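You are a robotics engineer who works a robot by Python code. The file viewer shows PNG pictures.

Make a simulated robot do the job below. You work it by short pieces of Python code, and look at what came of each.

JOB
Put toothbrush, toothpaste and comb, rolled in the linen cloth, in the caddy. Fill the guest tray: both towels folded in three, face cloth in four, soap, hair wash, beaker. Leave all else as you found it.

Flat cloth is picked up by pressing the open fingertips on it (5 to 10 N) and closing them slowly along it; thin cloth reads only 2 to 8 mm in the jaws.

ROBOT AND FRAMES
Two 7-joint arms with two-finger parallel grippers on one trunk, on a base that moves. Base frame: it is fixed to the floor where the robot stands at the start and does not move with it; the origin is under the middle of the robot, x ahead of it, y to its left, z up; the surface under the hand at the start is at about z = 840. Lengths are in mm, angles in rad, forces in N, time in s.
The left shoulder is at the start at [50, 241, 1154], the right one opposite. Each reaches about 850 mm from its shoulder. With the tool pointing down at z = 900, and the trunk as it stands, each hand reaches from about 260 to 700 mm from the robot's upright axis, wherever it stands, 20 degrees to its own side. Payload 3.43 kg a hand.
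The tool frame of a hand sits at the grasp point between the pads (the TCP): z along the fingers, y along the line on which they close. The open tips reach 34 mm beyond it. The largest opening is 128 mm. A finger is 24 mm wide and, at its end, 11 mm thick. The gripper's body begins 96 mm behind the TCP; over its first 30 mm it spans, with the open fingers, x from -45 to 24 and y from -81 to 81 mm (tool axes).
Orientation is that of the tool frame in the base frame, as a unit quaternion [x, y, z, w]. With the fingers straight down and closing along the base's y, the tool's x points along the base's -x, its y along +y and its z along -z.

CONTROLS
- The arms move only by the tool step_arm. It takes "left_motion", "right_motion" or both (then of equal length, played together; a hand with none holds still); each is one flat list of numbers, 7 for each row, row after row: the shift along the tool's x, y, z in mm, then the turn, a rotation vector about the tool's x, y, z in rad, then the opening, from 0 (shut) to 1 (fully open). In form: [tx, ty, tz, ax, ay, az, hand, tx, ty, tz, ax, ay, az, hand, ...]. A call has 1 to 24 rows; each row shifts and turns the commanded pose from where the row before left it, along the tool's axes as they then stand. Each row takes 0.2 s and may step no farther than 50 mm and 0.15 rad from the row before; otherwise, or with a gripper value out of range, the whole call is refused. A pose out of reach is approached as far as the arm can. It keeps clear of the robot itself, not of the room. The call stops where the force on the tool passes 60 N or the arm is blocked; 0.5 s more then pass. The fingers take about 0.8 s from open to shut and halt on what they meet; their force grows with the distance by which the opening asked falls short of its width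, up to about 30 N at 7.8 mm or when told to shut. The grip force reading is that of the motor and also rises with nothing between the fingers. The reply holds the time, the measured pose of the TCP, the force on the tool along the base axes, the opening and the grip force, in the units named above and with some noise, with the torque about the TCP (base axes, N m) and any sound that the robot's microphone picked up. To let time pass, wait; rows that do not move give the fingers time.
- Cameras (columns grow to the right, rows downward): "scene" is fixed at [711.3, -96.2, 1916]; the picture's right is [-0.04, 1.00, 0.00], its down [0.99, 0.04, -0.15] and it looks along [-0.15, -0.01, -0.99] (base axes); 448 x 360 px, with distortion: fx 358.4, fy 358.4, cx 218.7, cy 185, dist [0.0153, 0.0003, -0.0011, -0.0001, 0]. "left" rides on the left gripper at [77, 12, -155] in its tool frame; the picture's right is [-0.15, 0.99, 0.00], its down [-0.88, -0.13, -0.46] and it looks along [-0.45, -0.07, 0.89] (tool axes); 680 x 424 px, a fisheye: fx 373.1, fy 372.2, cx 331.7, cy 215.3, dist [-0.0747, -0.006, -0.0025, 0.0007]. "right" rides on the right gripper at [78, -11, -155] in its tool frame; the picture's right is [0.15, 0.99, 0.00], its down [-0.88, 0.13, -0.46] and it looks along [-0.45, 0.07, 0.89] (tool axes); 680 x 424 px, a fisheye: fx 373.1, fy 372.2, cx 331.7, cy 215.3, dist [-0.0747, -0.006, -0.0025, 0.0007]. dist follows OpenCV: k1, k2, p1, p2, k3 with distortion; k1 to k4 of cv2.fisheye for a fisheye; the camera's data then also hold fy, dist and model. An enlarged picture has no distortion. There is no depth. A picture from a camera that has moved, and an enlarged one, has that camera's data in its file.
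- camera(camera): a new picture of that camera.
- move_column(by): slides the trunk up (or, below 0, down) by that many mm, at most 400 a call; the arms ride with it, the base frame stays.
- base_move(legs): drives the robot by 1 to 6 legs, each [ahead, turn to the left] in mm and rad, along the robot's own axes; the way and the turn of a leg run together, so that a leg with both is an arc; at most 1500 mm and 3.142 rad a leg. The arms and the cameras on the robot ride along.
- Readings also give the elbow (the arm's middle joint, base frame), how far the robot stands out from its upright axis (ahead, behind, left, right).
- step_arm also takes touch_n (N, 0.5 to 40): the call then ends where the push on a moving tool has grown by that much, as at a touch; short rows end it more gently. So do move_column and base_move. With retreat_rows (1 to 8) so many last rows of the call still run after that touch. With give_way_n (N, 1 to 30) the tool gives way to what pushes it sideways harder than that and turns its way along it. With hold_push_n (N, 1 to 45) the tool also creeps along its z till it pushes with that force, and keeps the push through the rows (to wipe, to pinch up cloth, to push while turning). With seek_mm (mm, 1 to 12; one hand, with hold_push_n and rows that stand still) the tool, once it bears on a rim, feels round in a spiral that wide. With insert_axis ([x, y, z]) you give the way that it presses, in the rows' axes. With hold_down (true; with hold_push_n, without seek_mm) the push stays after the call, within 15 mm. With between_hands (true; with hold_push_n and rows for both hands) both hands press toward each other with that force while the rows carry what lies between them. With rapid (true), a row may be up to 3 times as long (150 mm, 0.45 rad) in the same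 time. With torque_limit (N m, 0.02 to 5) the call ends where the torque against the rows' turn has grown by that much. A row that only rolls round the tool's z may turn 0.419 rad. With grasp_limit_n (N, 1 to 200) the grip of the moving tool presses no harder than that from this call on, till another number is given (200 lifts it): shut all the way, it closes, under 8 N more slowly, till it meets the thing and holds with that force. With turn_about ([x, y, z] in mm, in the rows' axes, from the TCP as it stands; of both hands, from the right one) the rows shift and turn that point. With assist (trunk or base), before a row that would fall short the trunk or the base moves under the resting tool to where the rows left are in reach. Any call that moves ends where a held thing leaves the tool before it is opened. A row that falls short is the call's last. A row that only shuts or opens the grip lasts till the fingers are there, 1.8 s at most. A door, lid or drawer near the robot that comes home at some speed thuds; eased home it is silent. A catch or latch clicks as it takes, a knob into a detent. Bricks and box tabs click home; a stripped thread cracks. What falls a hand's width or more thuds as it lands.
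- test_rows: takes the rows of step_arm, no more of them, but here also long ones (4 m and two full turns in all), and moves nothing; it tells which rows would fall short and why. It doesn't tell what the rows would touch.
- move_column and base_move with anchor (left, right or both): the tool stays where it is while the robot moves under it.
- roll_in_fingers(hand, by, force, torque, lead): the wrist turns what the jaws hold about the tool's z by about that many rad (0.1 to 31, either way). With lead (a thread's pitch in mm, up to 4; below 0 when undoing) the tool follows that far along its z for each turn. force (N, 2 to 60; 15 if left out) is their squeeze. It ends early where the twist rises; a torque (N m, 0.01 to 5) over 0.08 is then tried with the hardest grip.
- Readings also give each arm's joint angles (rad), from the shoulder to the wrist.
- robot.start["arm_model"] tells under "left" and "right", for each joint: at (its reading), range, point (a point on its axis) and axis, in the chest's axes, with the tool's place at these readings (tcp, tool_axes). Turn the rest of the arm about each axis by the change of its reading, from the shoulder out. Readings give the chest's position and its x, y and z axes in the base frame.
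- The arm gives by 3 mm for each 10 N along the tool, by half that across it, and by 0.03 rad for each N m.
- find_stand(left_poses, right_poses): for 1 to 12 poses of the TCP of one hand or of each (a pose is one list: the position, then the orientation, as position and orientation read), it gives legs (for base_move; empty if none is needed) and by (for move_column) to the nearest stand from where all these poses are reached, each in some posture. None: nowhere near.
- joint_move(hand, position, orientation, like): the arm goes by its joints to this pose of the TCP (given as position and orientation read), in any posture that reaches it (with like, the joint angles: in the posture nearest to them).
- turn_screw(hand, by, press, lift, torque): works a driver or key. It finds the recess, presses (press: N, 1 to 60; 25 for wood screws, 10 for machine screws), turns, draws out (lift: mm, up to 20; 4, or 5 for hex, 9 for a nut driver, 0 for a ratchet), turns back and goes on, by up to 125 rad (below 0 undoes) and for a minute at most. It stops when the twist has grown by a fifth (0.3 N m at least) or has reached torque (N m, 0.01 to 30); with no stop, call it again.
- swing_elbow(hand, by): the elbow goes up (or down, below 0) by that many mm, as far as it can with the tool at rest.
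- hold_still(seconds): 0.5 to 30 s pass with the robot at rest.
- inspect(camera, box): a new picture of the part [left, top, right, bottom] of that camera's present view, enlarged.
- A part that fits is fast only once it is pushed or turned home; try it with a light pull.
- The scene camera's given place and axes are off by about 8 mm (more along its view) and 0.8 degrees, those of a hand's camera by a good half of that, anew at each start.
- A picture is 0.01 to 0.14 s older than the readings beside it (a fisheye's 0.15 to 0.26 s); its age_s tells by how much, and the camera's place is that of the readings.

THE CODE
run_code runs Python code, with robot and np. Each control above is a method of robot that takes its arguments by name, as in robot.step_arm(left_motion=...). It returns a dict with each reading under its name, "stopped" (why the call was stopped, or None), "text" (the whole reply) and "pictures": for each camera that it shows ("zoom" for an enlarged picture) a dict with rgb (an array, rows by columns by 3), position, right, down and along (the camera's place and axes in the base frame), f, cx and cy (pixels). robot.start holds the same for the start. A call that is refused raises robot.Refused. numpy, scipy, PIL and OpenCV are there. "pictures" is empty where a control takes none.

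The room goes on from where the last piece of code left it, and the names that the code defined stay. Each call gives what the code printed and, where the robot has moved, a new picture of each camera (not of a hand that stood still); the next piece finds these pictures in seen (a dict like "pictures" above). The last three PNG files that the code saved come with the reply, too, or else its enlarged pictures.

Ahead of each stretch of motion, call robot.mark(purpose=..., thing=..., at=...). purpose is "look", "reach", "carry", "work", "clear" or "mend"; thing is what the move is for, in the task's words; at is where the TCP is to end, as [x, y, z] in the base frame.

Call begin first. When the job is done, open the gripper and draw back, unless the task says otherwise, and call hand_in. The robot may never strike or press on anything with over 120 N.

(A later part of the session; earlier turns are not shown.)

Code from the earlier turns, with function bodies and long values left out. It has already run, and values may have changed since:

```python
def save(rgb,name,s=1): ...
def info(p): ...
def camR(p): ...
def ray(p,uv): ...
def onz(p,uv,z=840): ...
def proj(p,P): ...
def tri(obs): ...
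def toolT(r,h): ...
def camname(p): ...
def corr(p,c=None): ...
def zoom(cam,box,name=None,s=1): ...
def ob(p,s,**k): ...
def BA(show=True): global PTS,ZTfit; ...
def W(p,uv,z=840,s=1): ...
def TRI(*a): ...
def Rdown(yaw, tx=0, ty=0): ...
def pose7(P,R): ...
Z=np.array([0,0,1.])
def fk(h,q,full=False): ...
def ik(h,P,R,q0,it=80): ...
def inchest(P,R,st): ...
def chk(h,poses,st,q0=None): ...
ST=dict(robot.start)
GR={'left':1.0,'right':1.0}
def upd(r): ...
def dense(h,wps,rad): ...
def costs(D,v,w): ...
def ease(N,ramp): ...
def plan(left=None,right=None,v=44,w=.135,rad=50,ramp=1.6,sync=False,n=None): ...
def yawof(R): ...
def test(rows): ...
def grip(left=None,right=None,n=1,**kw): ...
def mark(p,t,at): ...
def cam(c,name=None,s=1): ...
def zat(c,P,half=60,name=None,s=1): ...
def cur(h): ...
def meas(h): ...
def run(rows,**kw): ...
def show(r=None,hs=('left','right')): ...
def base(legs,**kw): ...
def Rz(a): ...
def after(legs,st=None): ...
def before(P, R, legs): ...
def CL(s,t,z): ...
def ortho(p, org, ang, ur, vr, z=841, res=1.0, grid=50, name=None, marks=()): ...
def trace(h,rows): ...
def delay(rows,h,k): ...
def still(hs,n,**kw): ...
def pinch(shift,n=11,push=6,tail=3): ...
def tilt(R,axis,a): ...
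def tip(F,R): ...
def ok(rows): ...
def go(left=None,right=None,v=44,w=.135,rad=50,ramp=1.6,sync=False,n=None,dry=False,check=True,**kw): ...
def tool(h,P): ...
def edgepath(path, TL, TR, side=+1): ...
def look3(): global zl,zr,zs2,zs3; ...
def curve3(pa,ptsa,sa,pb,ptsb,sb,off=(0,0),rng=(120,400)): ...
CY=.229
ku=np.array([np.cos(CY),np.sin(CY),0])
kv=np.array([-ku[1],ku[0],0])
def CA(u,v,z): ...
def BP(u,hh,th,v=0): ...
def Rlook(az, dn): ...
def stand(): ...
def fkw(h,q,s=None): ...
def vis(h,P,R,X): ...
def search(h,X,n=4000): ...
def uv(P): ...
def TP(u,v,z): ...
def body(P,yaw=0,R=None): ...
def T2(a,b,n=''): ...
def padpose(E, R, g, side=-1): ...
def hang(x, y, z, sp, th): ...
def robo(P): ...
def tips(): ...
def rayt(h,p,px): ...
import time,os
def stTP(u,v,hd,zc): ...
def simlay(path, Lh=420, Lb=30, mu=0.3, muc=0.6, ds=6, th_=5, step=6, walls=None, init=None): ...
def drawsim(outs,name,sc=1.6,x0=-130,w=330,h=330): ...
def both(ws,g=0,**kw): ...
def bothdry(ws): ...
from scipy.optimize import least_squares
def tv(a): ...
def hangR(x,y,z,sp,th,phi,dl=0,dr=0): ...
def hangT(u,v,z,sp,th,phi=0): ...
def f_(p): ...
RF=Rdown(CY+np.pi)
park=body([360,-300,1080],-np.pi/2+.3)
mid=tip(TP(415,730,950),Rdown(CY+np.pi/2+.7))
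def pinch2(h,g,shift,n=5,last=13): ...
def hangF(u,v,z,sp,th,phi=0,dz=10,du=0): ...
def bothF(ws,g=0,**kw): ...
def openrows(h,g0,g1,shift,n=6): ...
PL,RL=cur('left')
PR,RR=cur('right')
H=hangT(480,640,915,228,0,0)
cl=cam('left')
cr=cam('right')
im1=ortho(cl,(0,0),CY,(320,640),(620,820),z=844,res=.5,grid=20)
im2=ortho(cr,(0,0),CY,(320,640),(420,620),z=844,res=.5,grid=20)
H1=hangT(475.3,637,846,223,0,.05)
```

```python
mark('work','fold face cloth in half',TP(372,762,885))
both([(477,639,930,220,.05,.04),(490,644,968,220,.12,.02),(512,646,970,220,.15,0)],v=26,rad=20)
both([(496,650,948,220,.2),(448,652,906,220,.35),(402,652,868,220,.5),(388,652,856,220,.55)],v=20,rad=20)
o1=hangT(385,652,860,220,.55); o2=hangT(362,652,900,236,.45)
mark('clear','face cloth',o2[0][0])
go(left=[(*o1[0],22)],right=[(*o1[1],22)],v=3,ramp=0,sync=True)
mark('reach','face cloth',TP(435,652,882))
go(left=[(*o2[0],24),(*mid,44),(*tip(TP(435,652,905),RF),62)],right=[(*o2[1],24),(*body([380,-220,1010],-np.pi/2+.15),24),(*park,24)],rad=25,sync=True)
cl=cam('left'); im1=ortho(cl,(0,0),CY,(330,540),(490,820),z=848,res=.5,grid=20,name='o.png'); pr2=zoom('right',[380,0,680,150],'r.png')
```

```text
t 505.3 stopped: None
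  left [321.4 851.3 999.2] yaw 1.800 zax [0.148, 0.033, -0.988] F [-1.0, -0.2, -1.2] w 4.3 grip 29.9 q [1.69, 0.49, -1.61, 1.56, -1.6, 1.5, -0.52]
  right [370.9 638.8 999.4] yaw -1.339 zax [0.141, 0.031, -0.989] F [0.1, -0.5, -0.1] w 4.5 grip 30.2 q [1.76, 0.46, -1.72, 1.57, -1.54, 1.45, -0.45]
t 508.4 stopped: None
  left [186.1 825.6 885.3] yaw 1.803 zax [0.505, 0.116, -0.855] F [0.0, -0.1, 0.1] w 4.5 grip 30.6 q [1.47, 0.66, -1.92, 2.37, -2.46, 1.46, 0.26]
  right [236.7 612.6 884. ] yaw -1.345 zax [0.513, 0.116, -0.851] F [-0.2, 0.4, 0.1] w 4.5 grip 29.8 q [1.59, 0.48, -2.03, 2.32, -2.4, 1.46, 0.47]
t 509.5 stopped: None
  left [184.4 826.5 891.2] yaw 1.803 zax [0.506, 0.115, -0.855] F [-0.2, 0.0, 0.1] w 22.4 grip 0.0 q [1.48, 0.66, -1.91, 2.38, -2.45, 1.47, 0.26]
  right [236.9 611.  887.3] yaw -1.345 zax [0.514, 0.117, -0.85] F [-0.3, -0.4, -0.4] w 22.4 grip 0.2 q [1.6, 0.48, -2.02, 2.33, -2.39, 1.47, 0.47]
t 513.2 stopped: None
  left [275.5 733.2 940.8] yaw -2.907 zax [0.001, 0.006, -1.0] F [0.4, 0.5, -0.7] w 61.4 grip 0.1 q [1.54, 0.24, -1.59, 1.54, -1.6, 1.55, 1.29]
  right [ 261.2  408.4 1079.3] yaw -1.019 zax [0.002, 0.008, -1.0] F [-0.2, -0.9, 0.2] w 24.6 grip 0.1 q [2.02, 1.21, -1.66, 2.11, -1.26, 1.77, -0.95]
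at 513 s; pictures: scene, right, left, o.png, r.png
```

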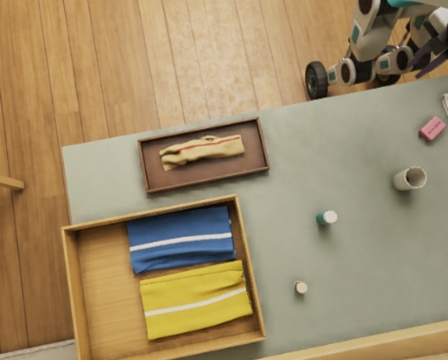

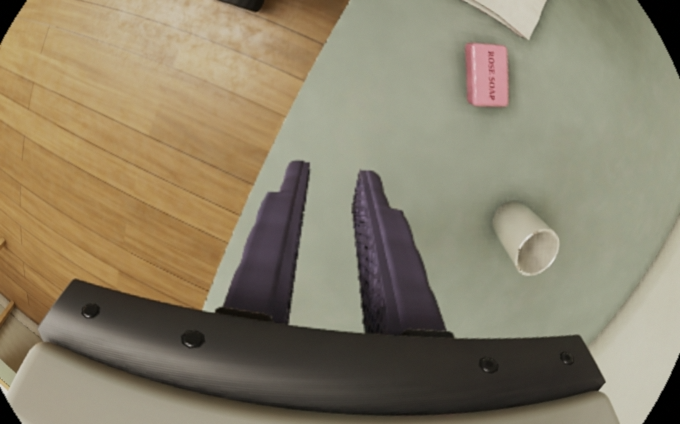

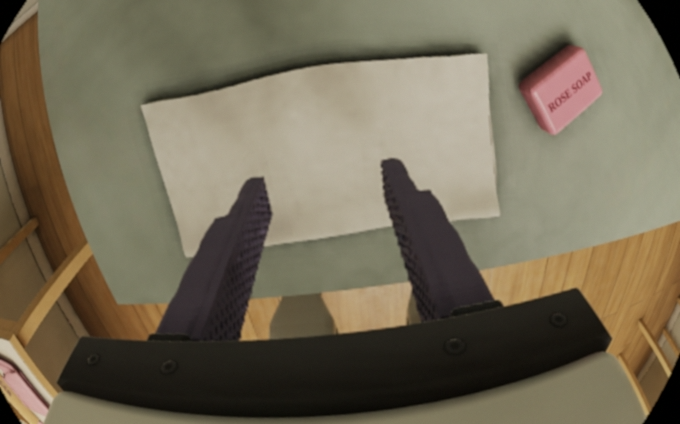

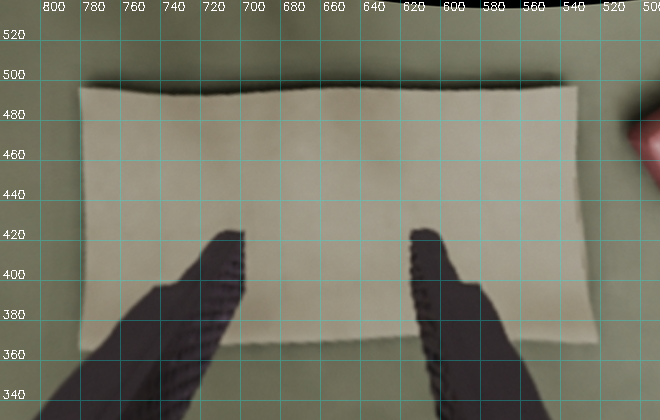

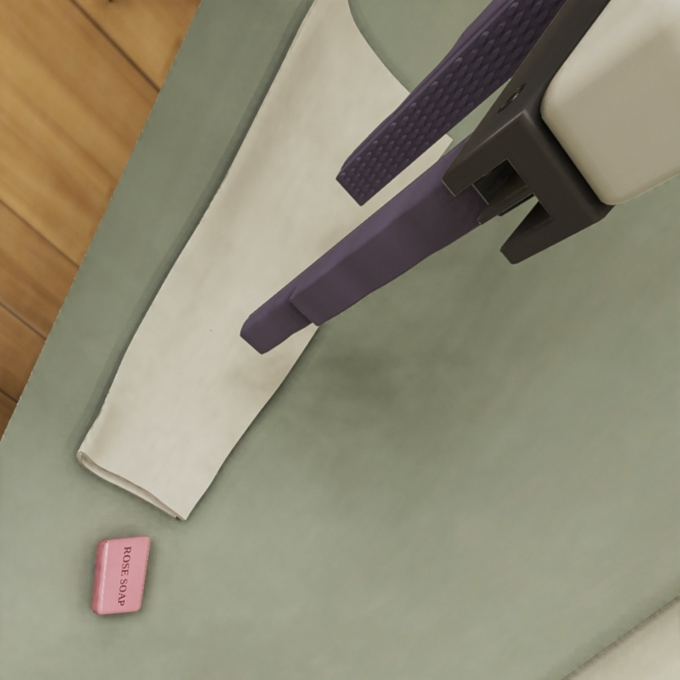

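```python
go(left=[(TP(436,654,884.5),RF,62)],v=16)
still(['left'],4,hold_push_n=8)
run({'left':pinch2('left',62,[0,0,0],n=10,last=22)},hold_push_n=8)
a1=zoom('left',[200,0,460,260],'a1.png'); a2=zat('left',tips()[0],70,'a2.png')
```

```text
t 514.6 stopped: None
  left [275.3 737.  884.7] yaw -2.909 zax [0.004, 0.004, -1.0] F [-1.2, -0.6, 0.0] w 61.4 grip 0.1 q [1.45, 0.23, -1.65, 1.52, -1.68, 1.46, 1.27]
t 515.5 stopped: None
  left [275.7 735.1 881.1] yaw -2.909 zax [0.004, 0.004, -1.0] F [-1.9, -0.3, 7.7] w 61.4 grip 0.1 q [1.44, 0.23, -1.65, 1.52, -1.69, 1.46, 1.27]
t 521.1 stopped: None
  left [275.4 735.1 881.2] yaw -2.911 zax [0.002, 0.002, -1.0] F [-1.2, -0.1, 8.0] w 12.1 grip 29.3 q [1.44, 0.23, -1.65, 1.51, -1.69, 1.46, 1.27]
at 521 s; pictures: scene, left, a1.png, a2.png
```

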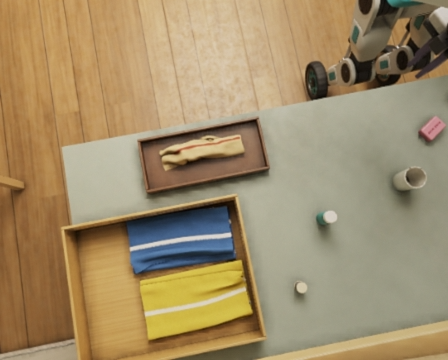

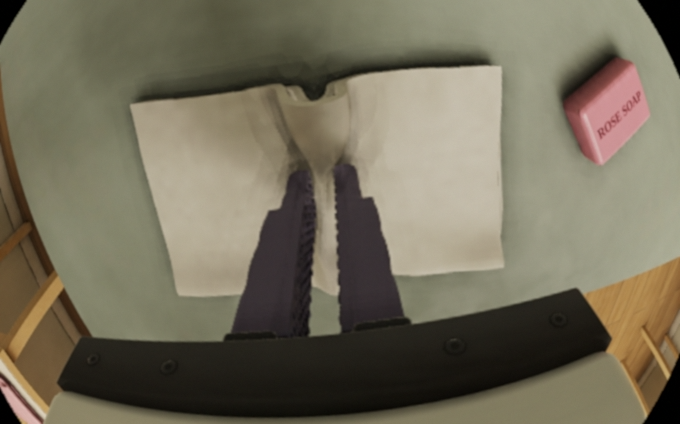

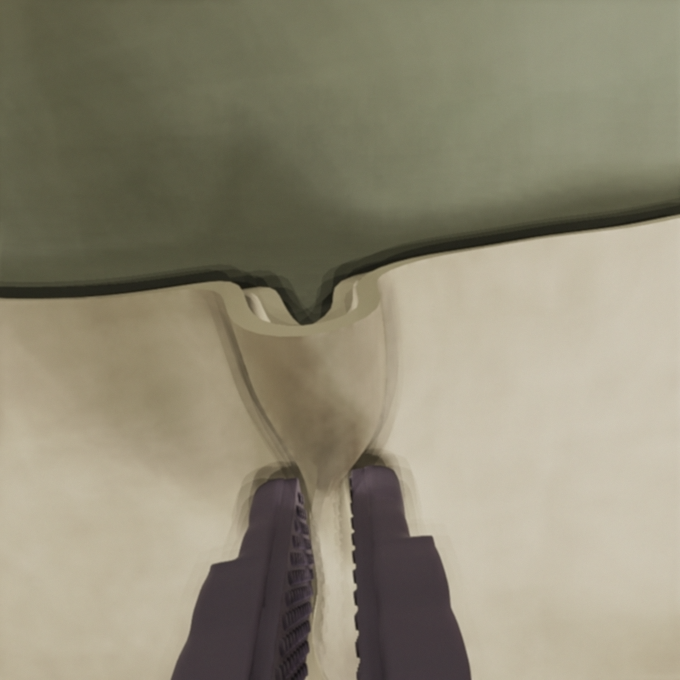

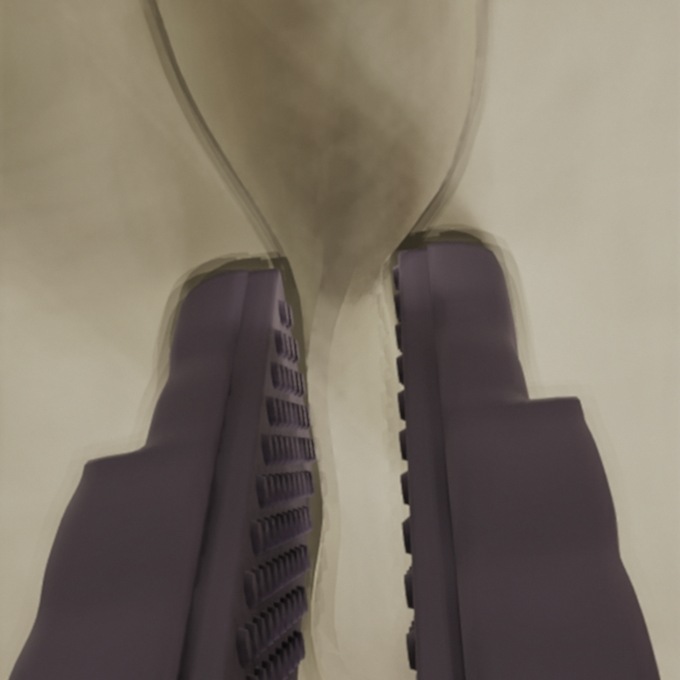

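```python
mark('carry','face cloth',TP(436,654,1110))
P,R=cur('left'); go(left=[(P+38*Z,R,0)],v=12)
time.sleep(.5)
a1=zoom('left',[200,0,460,260],'a1.png'); pr2=zoom('right',[380,0,680,150],'r.png')
```

```text
t 522.6 stopped: None
  left [275.5 735.6 916.4] yaw -2.911 zax [-0.0, 0.004, -1.0] F [0.8, -0.5, -0.4] w 10.3 grip 24.1 q [1.5, 0.24, -1.61, 1.53, -1.64, 1.52, 1.27]
at 523 s; pictures: scene, left, a1.png, r.png
```

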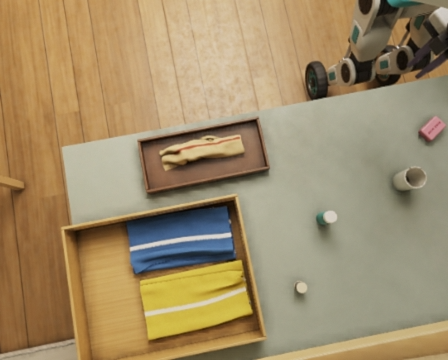

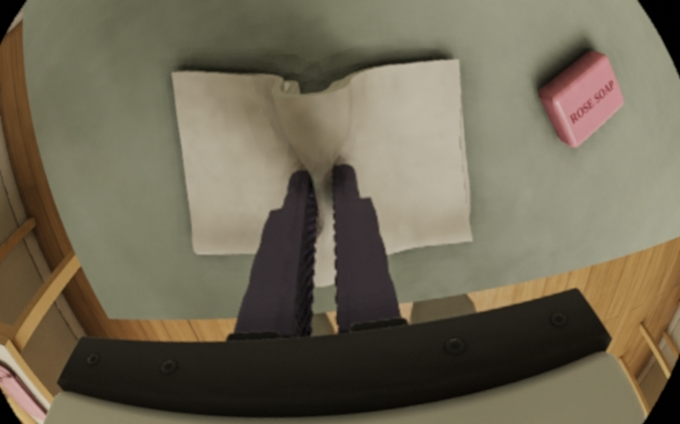

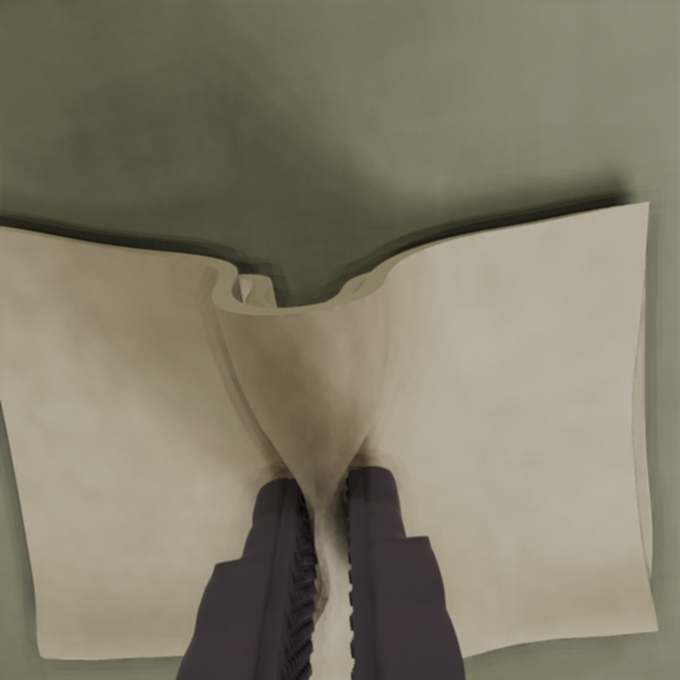

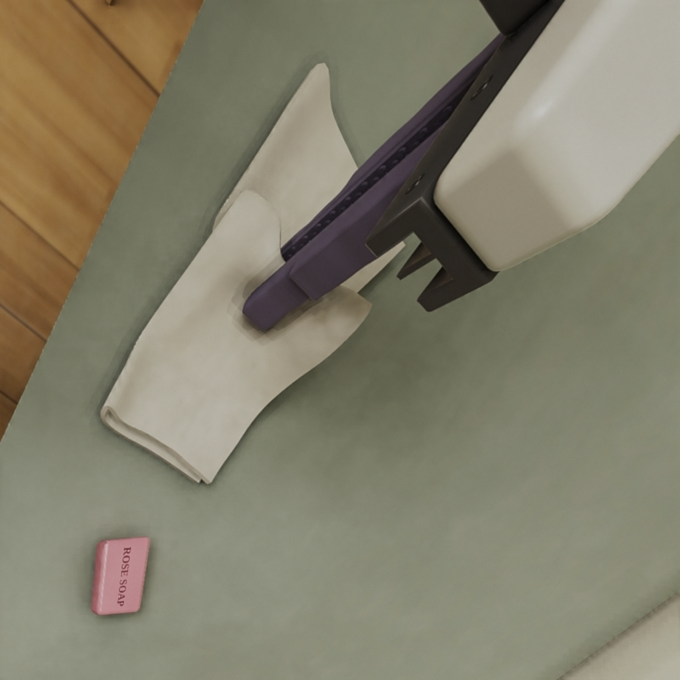

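```python
go(left=[(TP(436,654,1000),RF,0)],v=16)
time.sleep(.7)
a1=zoom('left',[200,0,460,260],'a1.png'); pr2=zoom('right',[380,0,680,150],'r.png')
```

```text
t 524.3 stopped: None
  left [275.8 735.2 997.2] yaw -2.911 zax [-0.0, 0.004, -1.0] F [0.5, -0.1, -0.4] w 10.3 grip 23.5 q [1.62, 0.24, -1.51, 1.53, -1.52, 1.65, 1.28]
at 526 s; pictures: scene, left, a1.png, r.png
```

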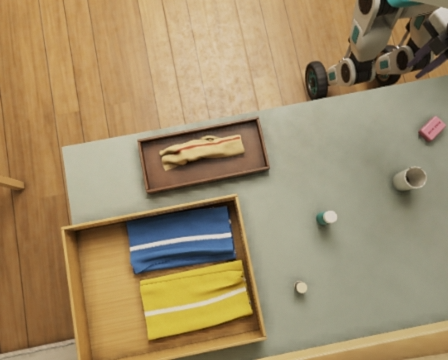

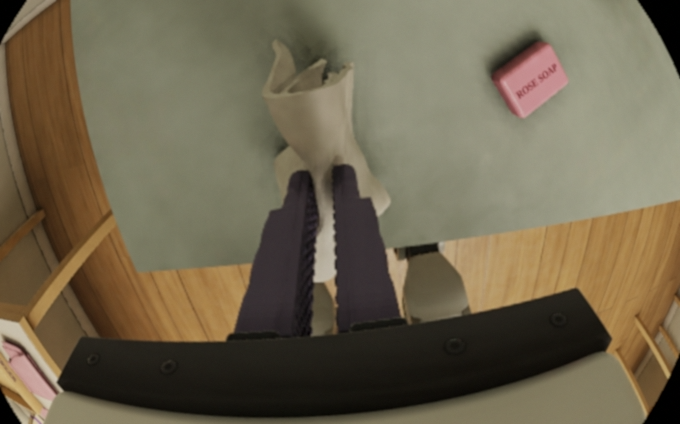

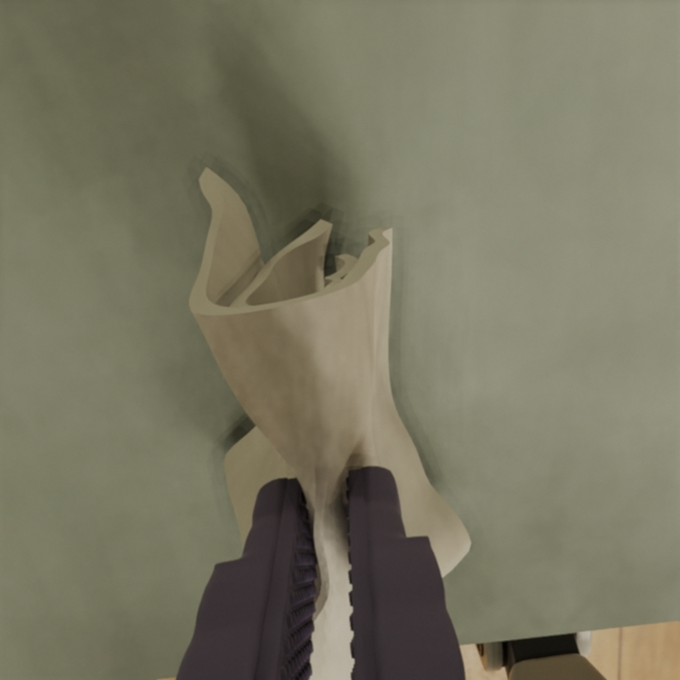

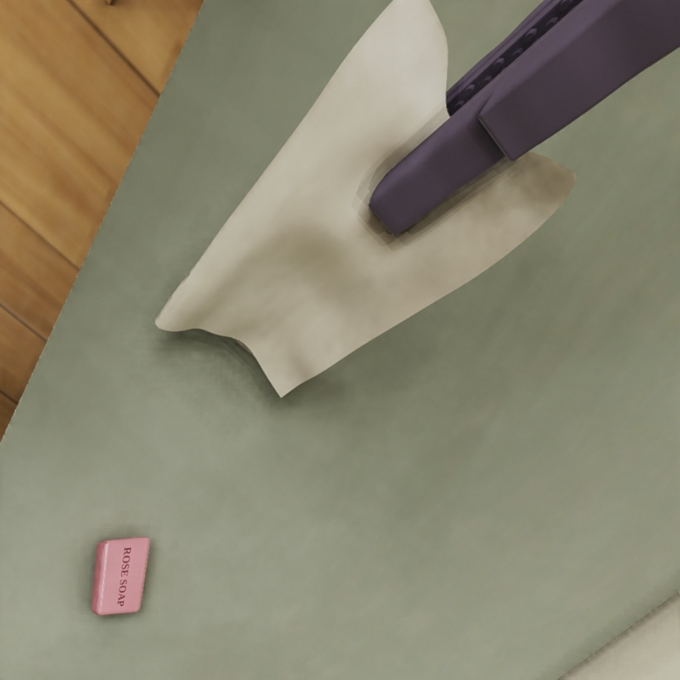

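```python
for l_,r_ in [((470,545),(157,322)),((390,230),(281,397))]:
    Q=TRI((a1,l_,1),(pr2,r_,1)); print(np.round(uv(Q[0])),Q[1])
print(np.round(uv(W(a1,[(226,455),(205,170),(325,222)],865))).tolist(), uv(tips()))
RP=Rdown(CY+np.pi/2)   # closing along u, camera toward -v
def poseP(u,v,z,th,yaw=0): return tip(TP(u,v,z),Rz(CY)@tilt(Rdown(np.pi/2+yaw),[0,1,0],-th))
for vs in(-250,-330):
    st=stTP(20,vs,-np.pi/2,ST['chest position'][2]); print('stand',vs)
    chk('left',[poseP(450,-570,1070,0),poseP(700,-578,1060,.3),poseP(915,-578,1060,.6),poseP(915,-578,950,.6),poseP(800,-578,865,.45),poseP(740,-578,850,0),poseP(620,-578,900,0)],st,ST['left_joint angles'])
print(ST['chest position'],ST['trunk travel left (down, up)'])
```

```text
[[377. 608. 873.]] [0.3, 0.3]
[[494. 625. 870.]] [1.1, 1.1]
[[424.0, 697.0, 865.0], [519.0, 683.0, 865.0], [499.0, 647.0, 865.0]] [[ 435.5  653.5  963.2]
 [ 347.4  339.1 1045.2]]
stand -250
   left [ 568. -453. 1104.] err 0 0.00 [2.88, 1.52, -2.41, 2.01, -1.31, 1.97, 0.52]
   left [ 803. -406. 1092.] err 4 0.00 [2.93, 1.62, -2.47, 1.5, -1.98, 1.97, -0.25]
   left [1004. -360. 1088.] err 0 0.00 [2.53, 1.36, -2.53, 0.77, -1.92, 1.31, -0.64]
   left [1004. -360.  978.] err 0 0.00 [2.23, 1.43, -2.53, 0.84, -1.84, 1.08, -0.48]
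   left [ 896. -385.  896.] err 0 0.00 [2.29, 1.62, -2.53, 1.29, -1.99, 1.22, -0.19]
   left [ 852. -395.  884.] err 0 0.00 [2.12, 1.47, -2.53, 0.97, -1.29, 1.27, -0.57]
   left [ 735. -422.  934.] err 0 0.00 [2.42, 1.75, -2.34, 1.6, -1.71, 1.64, -0.11]
stand -330
   left [ 568. -453. 1104.] err 0 0.00 [1.4, 1.82, -0.86, 2.23, -1.18, 1.97, 0.5]
   left [ 803. -406. 1092.] err 0 0.00 [1.28, 1.92, -0.99, 1.72, -1.73, 1.8, -0.23]
   left [1004. -360. 1088.] err 0 0.00 [1.2, 1.72, -0.96, 1.06, -2.11, 1.43, -0.67]
   left [1004. -360.  978.] err 0 0.00 [1.1, 1.75, -1.31, 1.11, -1.94, 1.1, -0.47]
   left [ 896. -385.  896.] err 0 0.00 [1.05, 1.84, -1.49, 1.5, -1.89, 1.04, -0.14]
   left [ 852. -395.  884.] err 0 0.00 [1.11, 1.75, -1.49, 1.22, -1.35, 1.25, -0.57]
   left [ 735. -422.  934.] err 0 0.00 [1.12, 1.96, -1.37, 1.8, -1.46, 1.33, -0.15]
[-161.5, 608.8, 1193.5] [-365.0, 36.0]
at 526 s; pictures: none, as the robot has not moved
```

```python
mark('carry','face cloth',poseP(812,-578,868,.8)[0])
go(left=[(*tip(TP(420,720,1040),RF),0),(*tip(TP(400,880,1075),RF),0)],v=36)
x,y,t=ST['robot x, y, heading']; hd=t-CY
def f_(p): 
    a=after([[p[0],-np.pi/2-hd],[p[1],0]]); q=uv([a[0],a[1],0])[0]; return [q[0]-12,q[1]+310]
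p_=least_squares(f_,[50,900]).x
legs=[[p_[0],-np.pi/2-hd],[p_[1],0]]; print(np.round(legs,2))
base(legs)
x,y,t=ST['robot x, y, heading']; print(uv([x,y,0]),t-CY,uv(tips()))
```

```text
t 527.9 stopped: None
  left [ 191.3  950.  1107.7] yaw -2.913 zax [0.0, -0.002, -1.0] F [0.1, 0.3, -0.4] w 10.3 grip 23.5 q [1.89, 0.9, -1.5, 1.83, -1.29, 1.83, 0.95]
[[ 46.9  -1.6]
 [912.6   0. ]]
t 536.8 stopped: None
  left [ 412.2 -654.6 1108.2] yaw 1.765 zax [-0.001, -0.004, -1.0] F [0.8, -0.6, -0.6] w 10.1 grip 23.2 q [1.89, 0.89, -1.5, 1.83, -1.29, 1.83, 0.95]
  right [-129.6 -709.4 1079.4] yaw -2.620 zax [0.008, -0.006, -1.0] F [-0.1, 0.1, 0.2] w 24.6 grip 0.1 q [2.02, 1.21, -1.66, 2.11, -1.26, 1.77, -0.94]
  base [82.5, -294.7, -1.345] chest [82.6, -293.3, 1195.1] out [526.0, 280.0, 534.0, 587.0]
[[  13.4 -305.7    0. ]] -1.574 [[ 252.8 -731.2 1074.2]
 [-287.  -661.7 1045.4]]
at 537 s; pictures: scene, right, left
```

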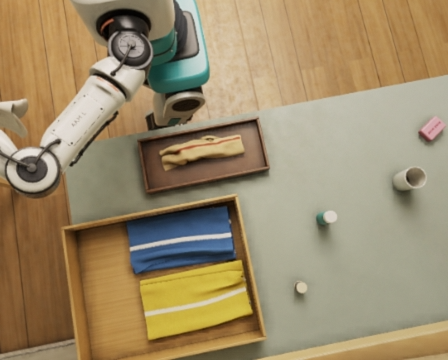

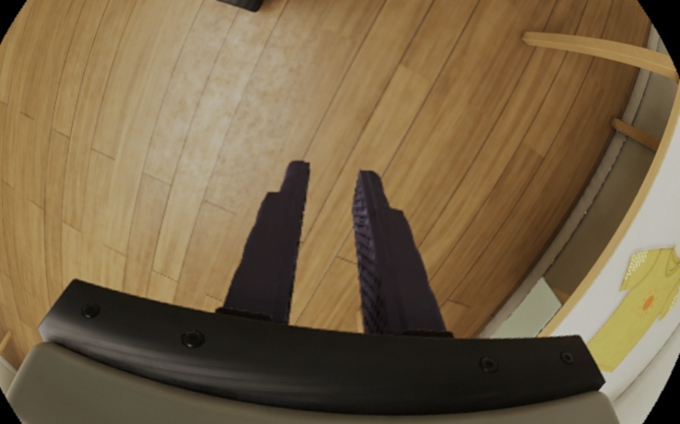

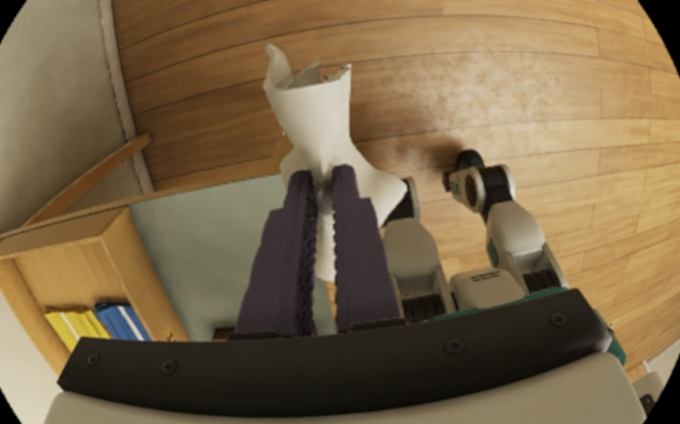

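```python
print(tips())
p=cam('scene'); save(p,'s.png') if False else None
print(p.keys())
```

```text
[array([ 412.2, -654.7, 1074.2]), array([-129.3, -709.6, 1045.4])]
dict_keys(['position', 'right', 'down', 'along', 'f', 'cx', 'cy', 'fy', 'dist', 'model', 'age_s', 'rgb', 'cam'])
at 537 s; pictures: none, as the robot has not moved
```

```python
p=cam('scene','s.png',2)
ortho(p,(0,0),CY,(250,1050),(-750,550),z=847,res=1.2,grid=50,name='o.png')
pl=cam('left','l.png')
print([np.round(uv(t),1) for t in tips()])
```

```text
[array([[ 252.8, -731.2, 1074.2]]), array([[-287. , -661.7, 1045.4]])]
at 537 s; pictures: s.png, o.png, l.png
```

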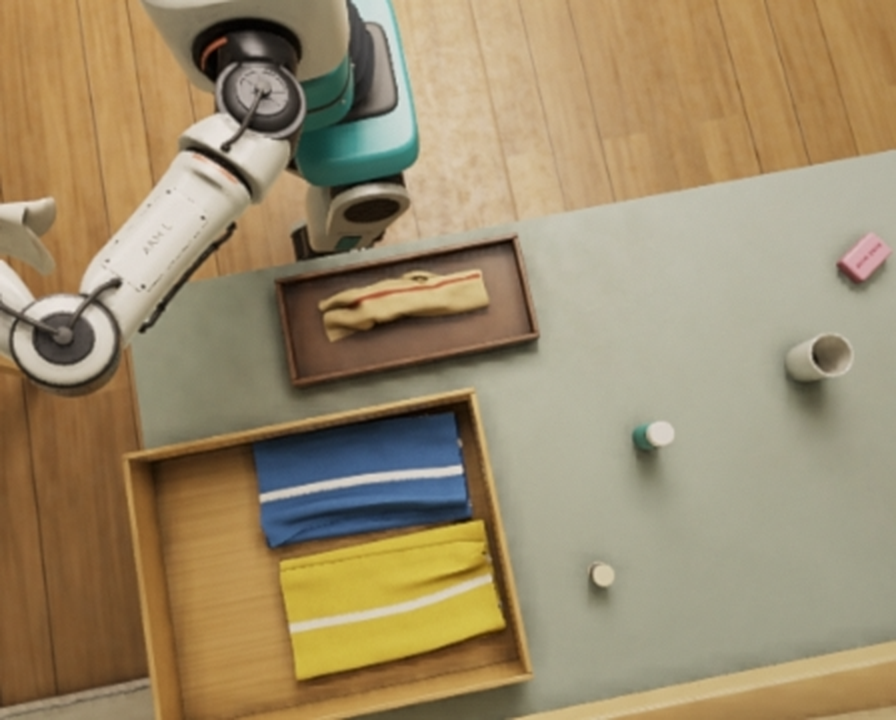

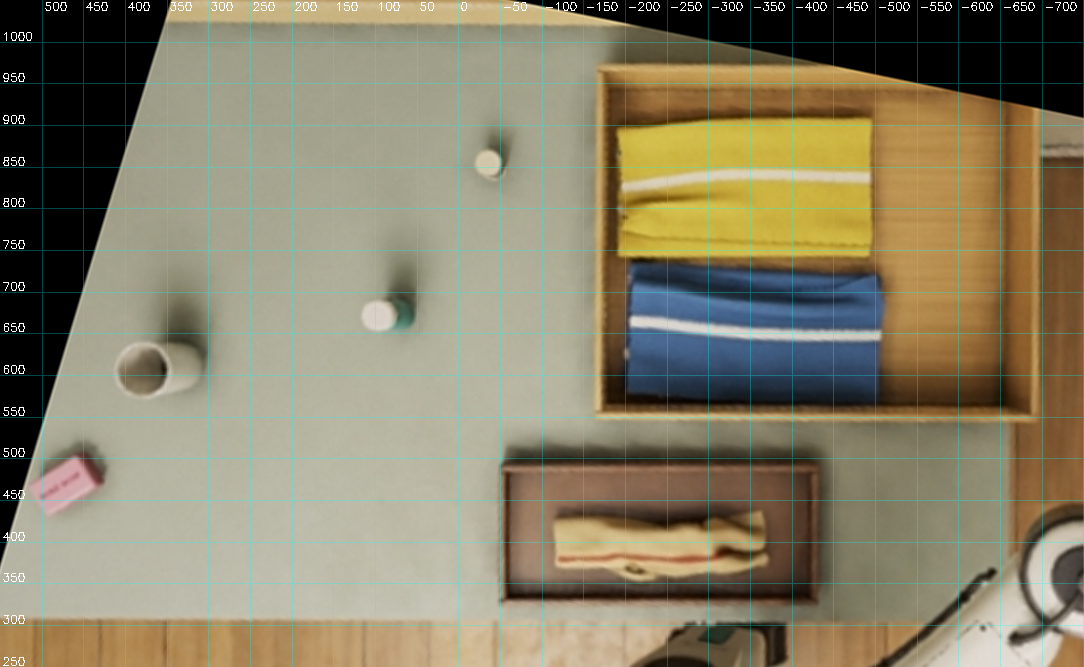

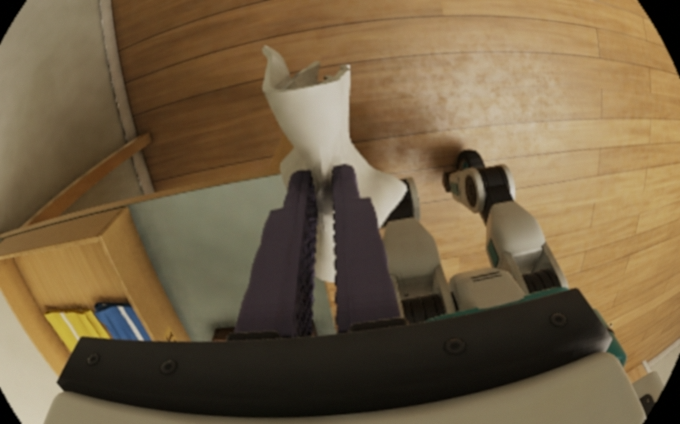

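```python
mark('carry','face cloth',poseP(812,-578,868,.8)[0])
w0=0
path=[poseP(480,-640,1074,.2)+(w0,),poseP(700,-580,1068,.55)+(w0,),poseP(835,-578,1030,.8)+(w0,),poseP(845,-578,985,.8)+(w0,)]
print(GR)
go(left=path,v=40,rad=80)
pz=zat('scene',TP(840,-578,930),70,'z.png')
```

```text
{'left': 0.0, 'right': 0.1875}
test: 18 left hand would fall short: row 8, 9, 10, 11, 12, 13, 14 (row 8: joint 1, 3, 6 at its end (1 is at the shoulder); short by 14.0 mm and 0.017 rad; another posture of the arm reaches the last pose; with assist the robot looks for a place from which the rows are in reach)

Traceback (most recent call last):
  File "code215", line 5, in <module>
    go(left=path,v=40,rad=80)
    ~~^^^^^^^^^^^^^^^^^^^^^^^
  File "code33", line 10, in go
    if not good: print(b.getvalue()); raise Exception('not in reach')
                                      ^^^^^^^^^^^^^^^^^^^^^^^^^^^^^^^
Exception: not in reach
at 537 s; pictures: scene
```

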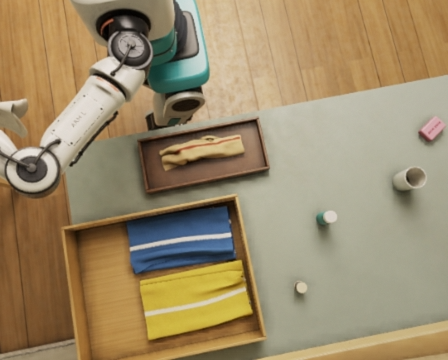

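```python
show()
for a,b,c in [((480,-640,1060,.4),(700,-580,1055,.7),(835,-578,1030,.8)),((480,-660,1050,.45),(680,-590,1050,.75),(835,-578,1020,.85)),((450,-640,1050,.5),(680,-580,1050,.8),(835,-578,1020,.8)),((480,-640,1060,.1),(700,-580,1050,.6),(835,-578,1020,.8))]:
    path=[poseP(*a)+(0,),poseP(*b)+(0,),poseP(*c)+(0,),poseP(845,-578,985,.8)+(0,)]
    go(left=path,v=40,rad=80,dry=True)
print(robot.start['arm_model']['left']['range'] if 'range' in robot.start['arm_model']['left'] else robot.start['arm_model']['left'])
```

```text
t 536.8 stopped: None
  left [ 412.2 -654.6 1108.2] yaw 1.765 zax [-0.001, -0.004, -1.0] F [0.8, -0.6, -0.6] w 10.1 grip 23.2 q [1.89, 0.89, -1.5, 1.83, -1.29, 1.83, 0.95]
  right [-129.6 -709.4 1079.4] yaw -2.620 zax [0.008, -0.006, -1.0] F [-0.1, 0.1, 0.2] w 24.6 grip 0.1 q [2.02, 1.21, -1.66, 2.11, -1.26, 1.77, -0.94]
test: 18 left hand would fall short: row 8, 9, 10, 11, 12, 13, 14, 15 (row 8: joint 3, 6 at its end (1 is at the shoulder); short by 7.0 mm and 0.017 rad; another posture of the arm reaches the last pose; with assist the robot looks for a place from which the rows are in reach)
test: 17 left hand would fall short: row 9, 10, 11, 12, 13, 14 (row 9: joint 3, 6 at its end (1 is at the shoulder); short by 36.0 mm and 0.052 rad; another posture of the arm reaches the last pose; with assist the robot looks for a place from which the rows are in reach)
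test: 18 left hand would fall short: row 8, 9, 10, 11, 12, 13, 14, 15, 16 (row 8: joint 3, 6 at its end (1 is at the shoulder); short by 8.0 mm and 0.017 rad; another posture of the arm reaches the last pose; with assist the robot looks for a place from which the rows are in reach)
test: 17 left hand would fall short: row 8, 9, 10, 11, 12, 13 (row 8: joint 6 at its end (1 is at the shoulder); short by 26.0 mm and 0.07 rad; another posture of the arm reaches the last pose; with assist the robot looks for a place from which the rows are in reach)
[[-1.15192, 2.96706], [-0.40143, 2.56563], [-2.56563, 2.56563], [0.03491, 2.51327], [-2.86234, 2.86234], [-2.00713, 2.00713], [-3.00197, 3.00197]]
at 537 s; pictures: scene
```

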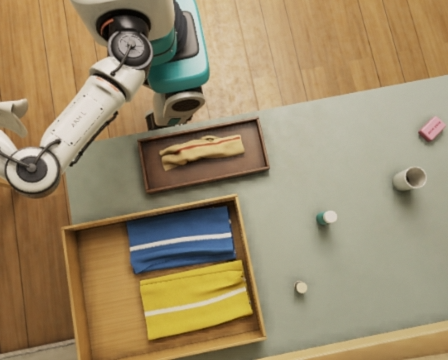

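```python
import io,contextlib,itertools
def txt(**k):
    b=io.StringIO()
    with contextlib.redirect_stdout(b): r=go(dry=True,**k)
    return r['text']
for v1,t1,v2,t2,y in itertools.product((-730,-680),(.0,.3,.6),(-640,-580),(.5,.9),(0,)):
    path=[poseP(480,v1,1050,t1,y)+(0,),poseP(680,v2,1045,t2,y)+(0,),poseP(835,-578,1015,.8)+(0,),poseP(845,-578,985,.8)+(0,)]
    print(v1,t1,v2,t2,txt(left=path,v=40,rad=80)[:130])
```

```text
-730 0.0 -640 0.5 every row is in reach
-730 0.0 -640 0.9 every row is in reach
-730 0.0 -580 0.5 every row is in reach
-730 0.0 -580 0.9 every row is in reach
-730 0.3 -640 0.5 every row is in reach
-730 0.3 -640 0.9 every row is in reach
-730 0.3 -580 0.5 every row is in reach
-730 0.3 -580 0.9 left hand would fall short: row 10, 11, 12, 13 (row 10: joint 3, 6 at its end (1 is at the shoulder); short by 7.0 mm and 0.017 ra
-730 0.6 -640 0.5 every row is in reach
-730 0.6 -640 0.9 every row is in reach
-730 0.6 -580 0.5 left hand would fall short: row 10, 11, 12, 13, 14 (row 10: joint 3, 6 at its end (1 is at the shoulder); short by 7.0 mm and 0.0 
-730 0.6 -580 0.9 left hand would fall short: row 10, 11, 12, 13 (row 10: joint 3, 6 at its end (1 is at the shoulder); short by 14.0 mm and 0.017 r
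-680 0.0 -640 0.5 every row is in reach
-680 0.0 -640 0.9 every row is in reach
-680 0.0 -580 0.5 every row is in reach
-680 0.0 -580 0.9 every row is in reach
-680 0.3 -640 0.5 every row is in reach
-680 0.3 -640 0.9 every row is in reach
-680 0.3 -580 0.5 left hand would fall short: row 9, 10, 11, 12, 13 (row 9: joint 6 at its end (1 is at the shoulder); short by 23.0 mm and 0.017 ra
-680 0.3 -580 0.9 left hand would fall short: row 9, 10, 11, 12, 13 (row 9: joint 3, 6 at its end (1 is at the shoulder); short by 21.0 mm and 0.052
-680 0.6 -640 0.5 every row is in reach
-680 0.6 -640 0.9 every row is in reach
-680 0.6 -580 0.5 left hand would fall short: row 9, 10, 11, 12, 13, 14 (row 9: joint 3, 6 at its end (1 is at the shoulder); short by 24.0 mm and 0
-680 0.6 -580 0.9 left hand would fall short: row 9, 10, 11, 12, 13 (row 9: joint 3, 6 at its end (1 is at the shoulder); short by 29.0 mm and 0.035
at 537 s; pictures: scene
```

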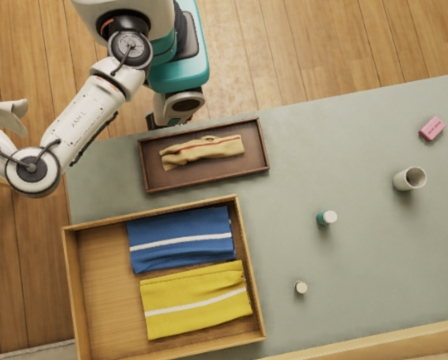

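```python
path=[poseP(480,-700,1062,.15)+(0,),poseP(690,-615,1056,.55)+(0,),poseP(820,-576,1036,.78)+(0,),poseP(845,-576,985,.8)+(0,)]
print(txt(left=path,v=40,rad=60))
go(left=path,v=40,rad=60)
pz=zat('scene',TP(830,-578,930),70,'z.png')
```

```text
every row is in reach
t 541.5 stopped: None
  left [ 931.  -376.3 1008.1] yaw 1.794 zax [0.7, 0.163, -0.696] F [0.6, -0.6, -0.4] w 8.5 grip 18.5 q [1.9, 1.87, -1.86, 1.6, -2.44, 1.41, -0.2]
at 542 s; pictures: scene, left, z.png
```

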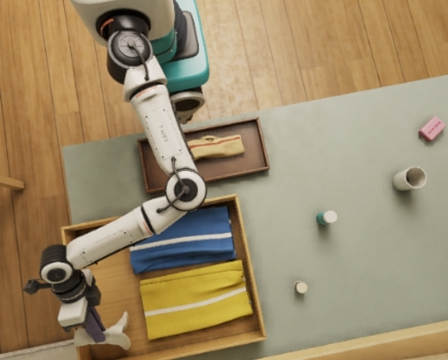

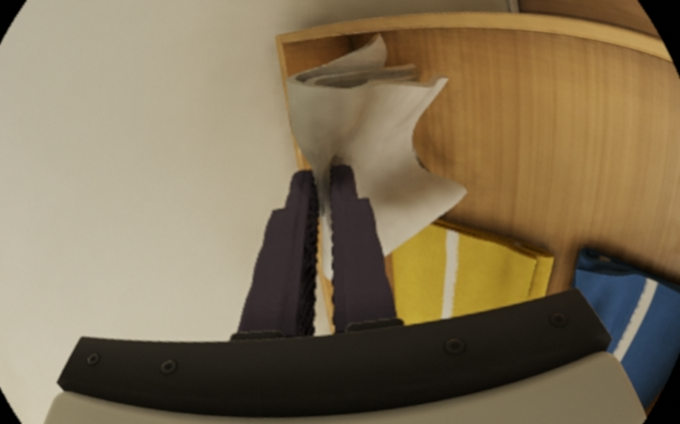

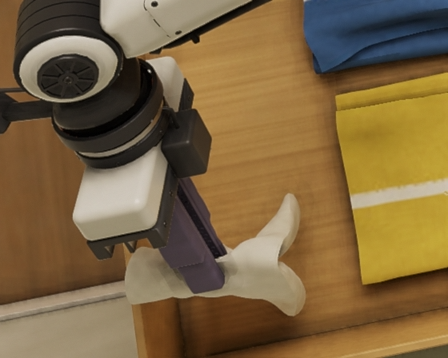

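```python
ps=zat('scene',TP(860,-560,930),45,'z.png',2)
pl=zoom('left',[250,10,510,270],'l.png',2)
print(ps['rgb'].shape,pl['rgb'].shape)
```

```text
(358, 448, 3) (680, 680, 3)
at 542 s; pictures: z.png, l.png
```

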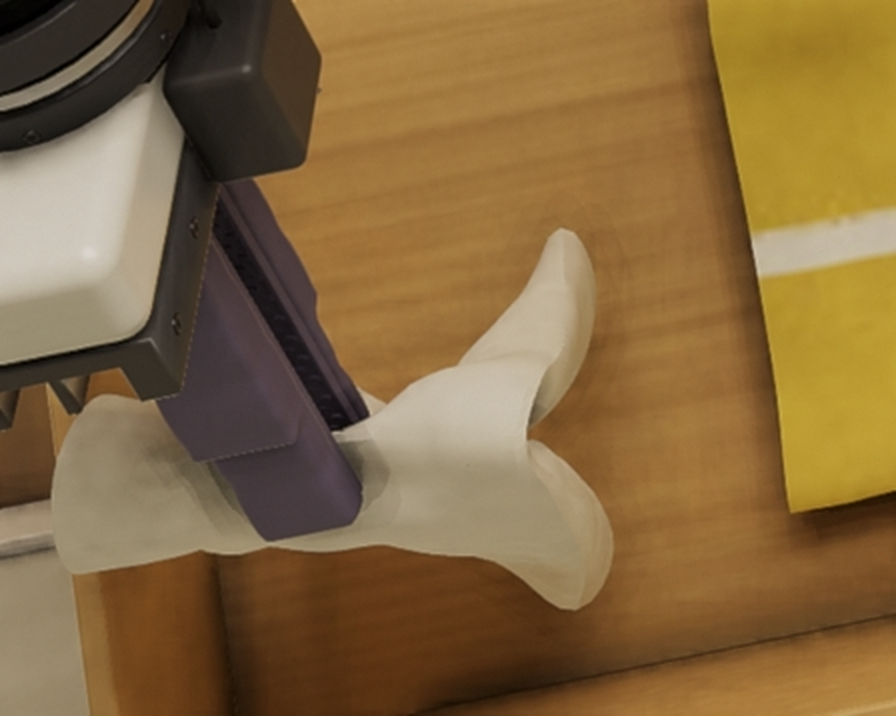

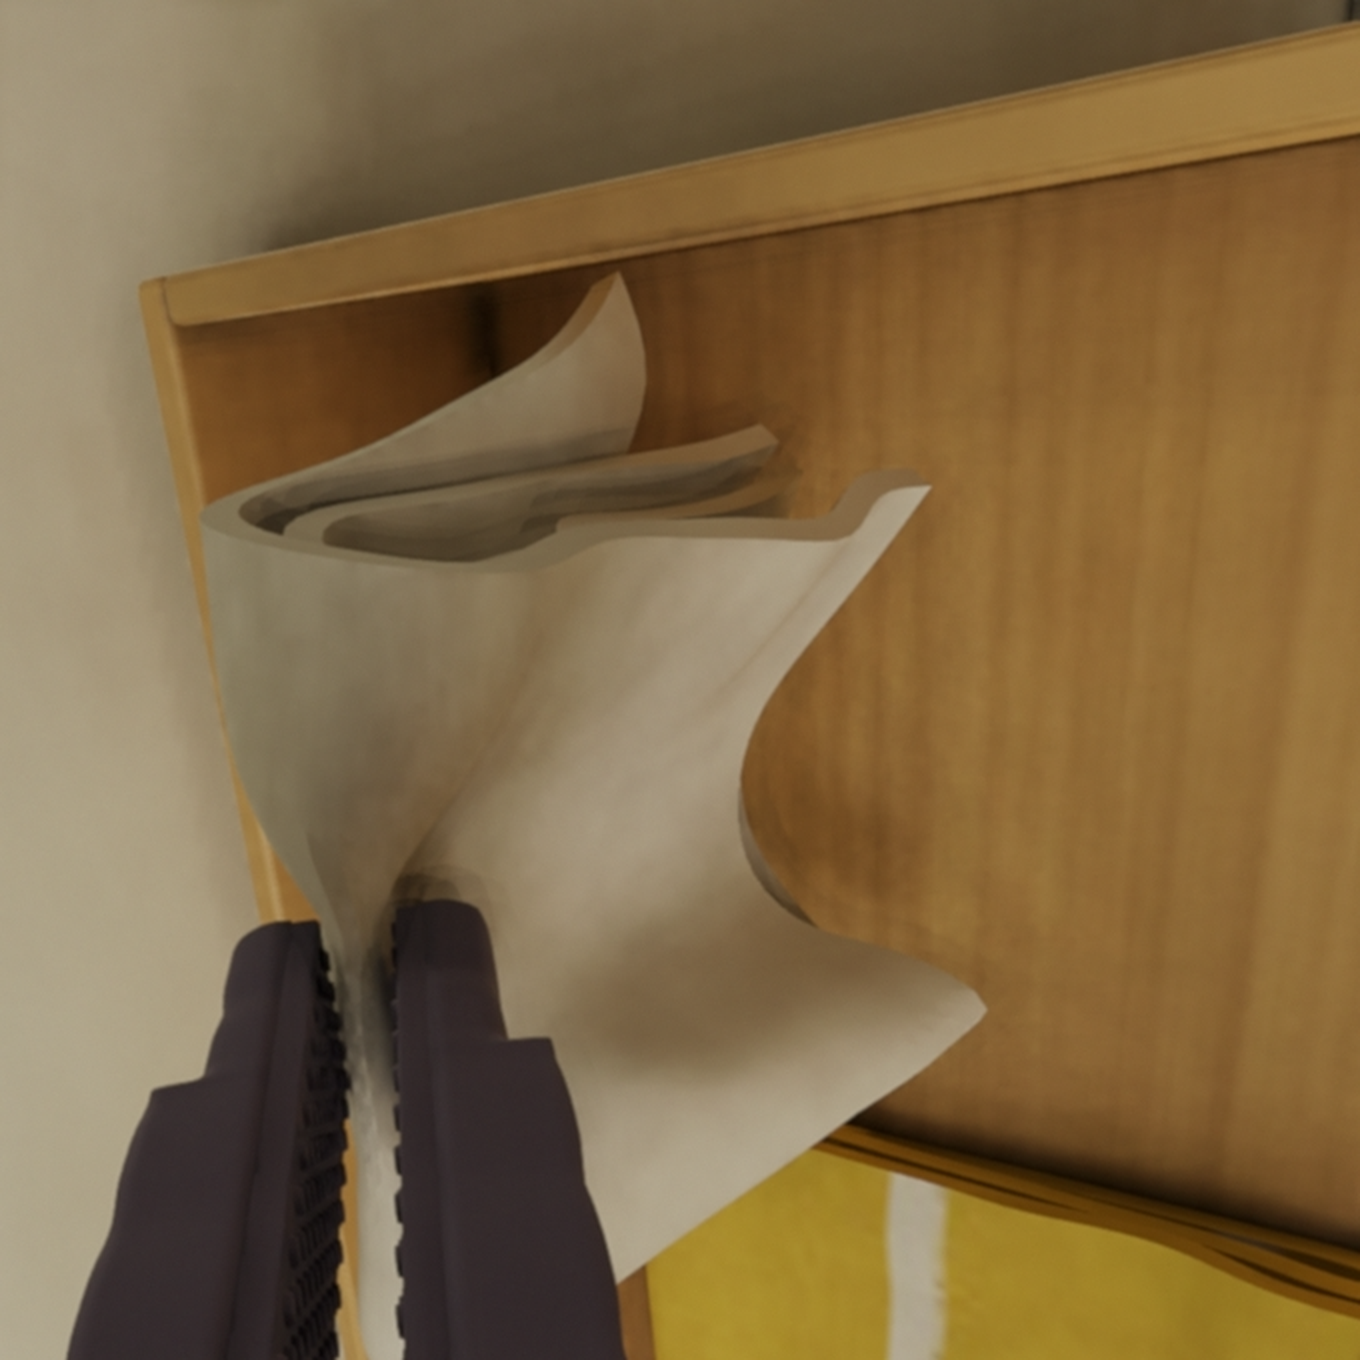

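```python
P,res=TRI((ps,(560,232),2),(pl,(985,1005),2)); print(uv(P),res)
P,res=TRI((ps,(70,572),2),(pl,(203,515),2)); print(uv(P),res)
P,res=TRI((ps,(90,400),2),(pl,(560,545),2)); print(uv(P),res)
print('wall',uv(W(pl,[(175,320),(1350,135)],930,2)), 'floor',uv(W(pl,[(487,330)],847,2)))
for px in [(930,487),(778,440),(620,272),(740,790)]:
    print(px,[np.round(uv(W(pl,[px],z,2))[0]).tolist() for z in (920,900,880)])
print('scene',uv(W(ps,[(575,608)],900,2)),uv(W(ps,[(228,640)],847,2)),uv(W(ps,[(790,512),(710,10)],855,2)))
```

```text
[[ 815.9 -537.8  876.3]] [0.8, 0.8]
[[ 856.2 -637.7  988.8]] [0.1, 0.1]
[[ 818.3 -631.9  972.8]] [2.2, 2.2]
wall [[ 931.5 -660.1  930. ]
 [ 757.3 -656.1  930. ]] floor [[ 938.6 -650.6  847. ]]
(930, 487) [[802.0, -627.0, 920.0], [813.0, -624.0, 900.0], [824.0, -621.0, 880.0]]
(778, 440) [[824.0, -634.0, 920.0], [837.0, -631.0, 900.0], [850.0, -629.0, 880.0]]
(620, 272) [[847.0, -656.0, 920.0], [863.0, -656.0, 900.0], [878.0, -656.0, 880.0]]
(740, 790) [[832.0, -587.0, 920.0], [846.0, -579.0, 900.0], [860.0, -572.0, 880.0]]
scene [[ 910.  -543.2  900. ]] [[ 911.3 -655.5  847. ]] [[ 907.4 -492.7  855. ]
 [ 767.6 -492.   855. ]]
at 542 s; pictures: none, as the robot has not moved
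```

```python
mark('carry','face cloth',poseP(755,-573,868,.8)[0])
path=[poseP(882,-573,972,.85)+(0,),poseP(880,-573,951,.88)+(0,),poseP(845,-573,943,.88)+(0,),poseP(812,-573,928,.88)+(0,)]
print(txt(left=path,v=12,rad=15))
go(left=path,v=12,rad=15)
ps=zat('scene',TP(850,-560,880),50,'z.png',2)
pl=zoom('left',[200,0,520,320],'l.png',1)
```

```text
every row is in reach
t 544.3 stopped: None
  left [ 896.3 -381.9  949.3] yaw 1.798 zax [0.752, 0.173, -0.636] F [0.7, 0.2, -0.1] w 8.4 grip 18.0 q [1.81, 1.88, -2.04, 1.75, -2.59, 1.36, 0.12]
at 544 s; pictures: scene, left, z.png, l.png
```

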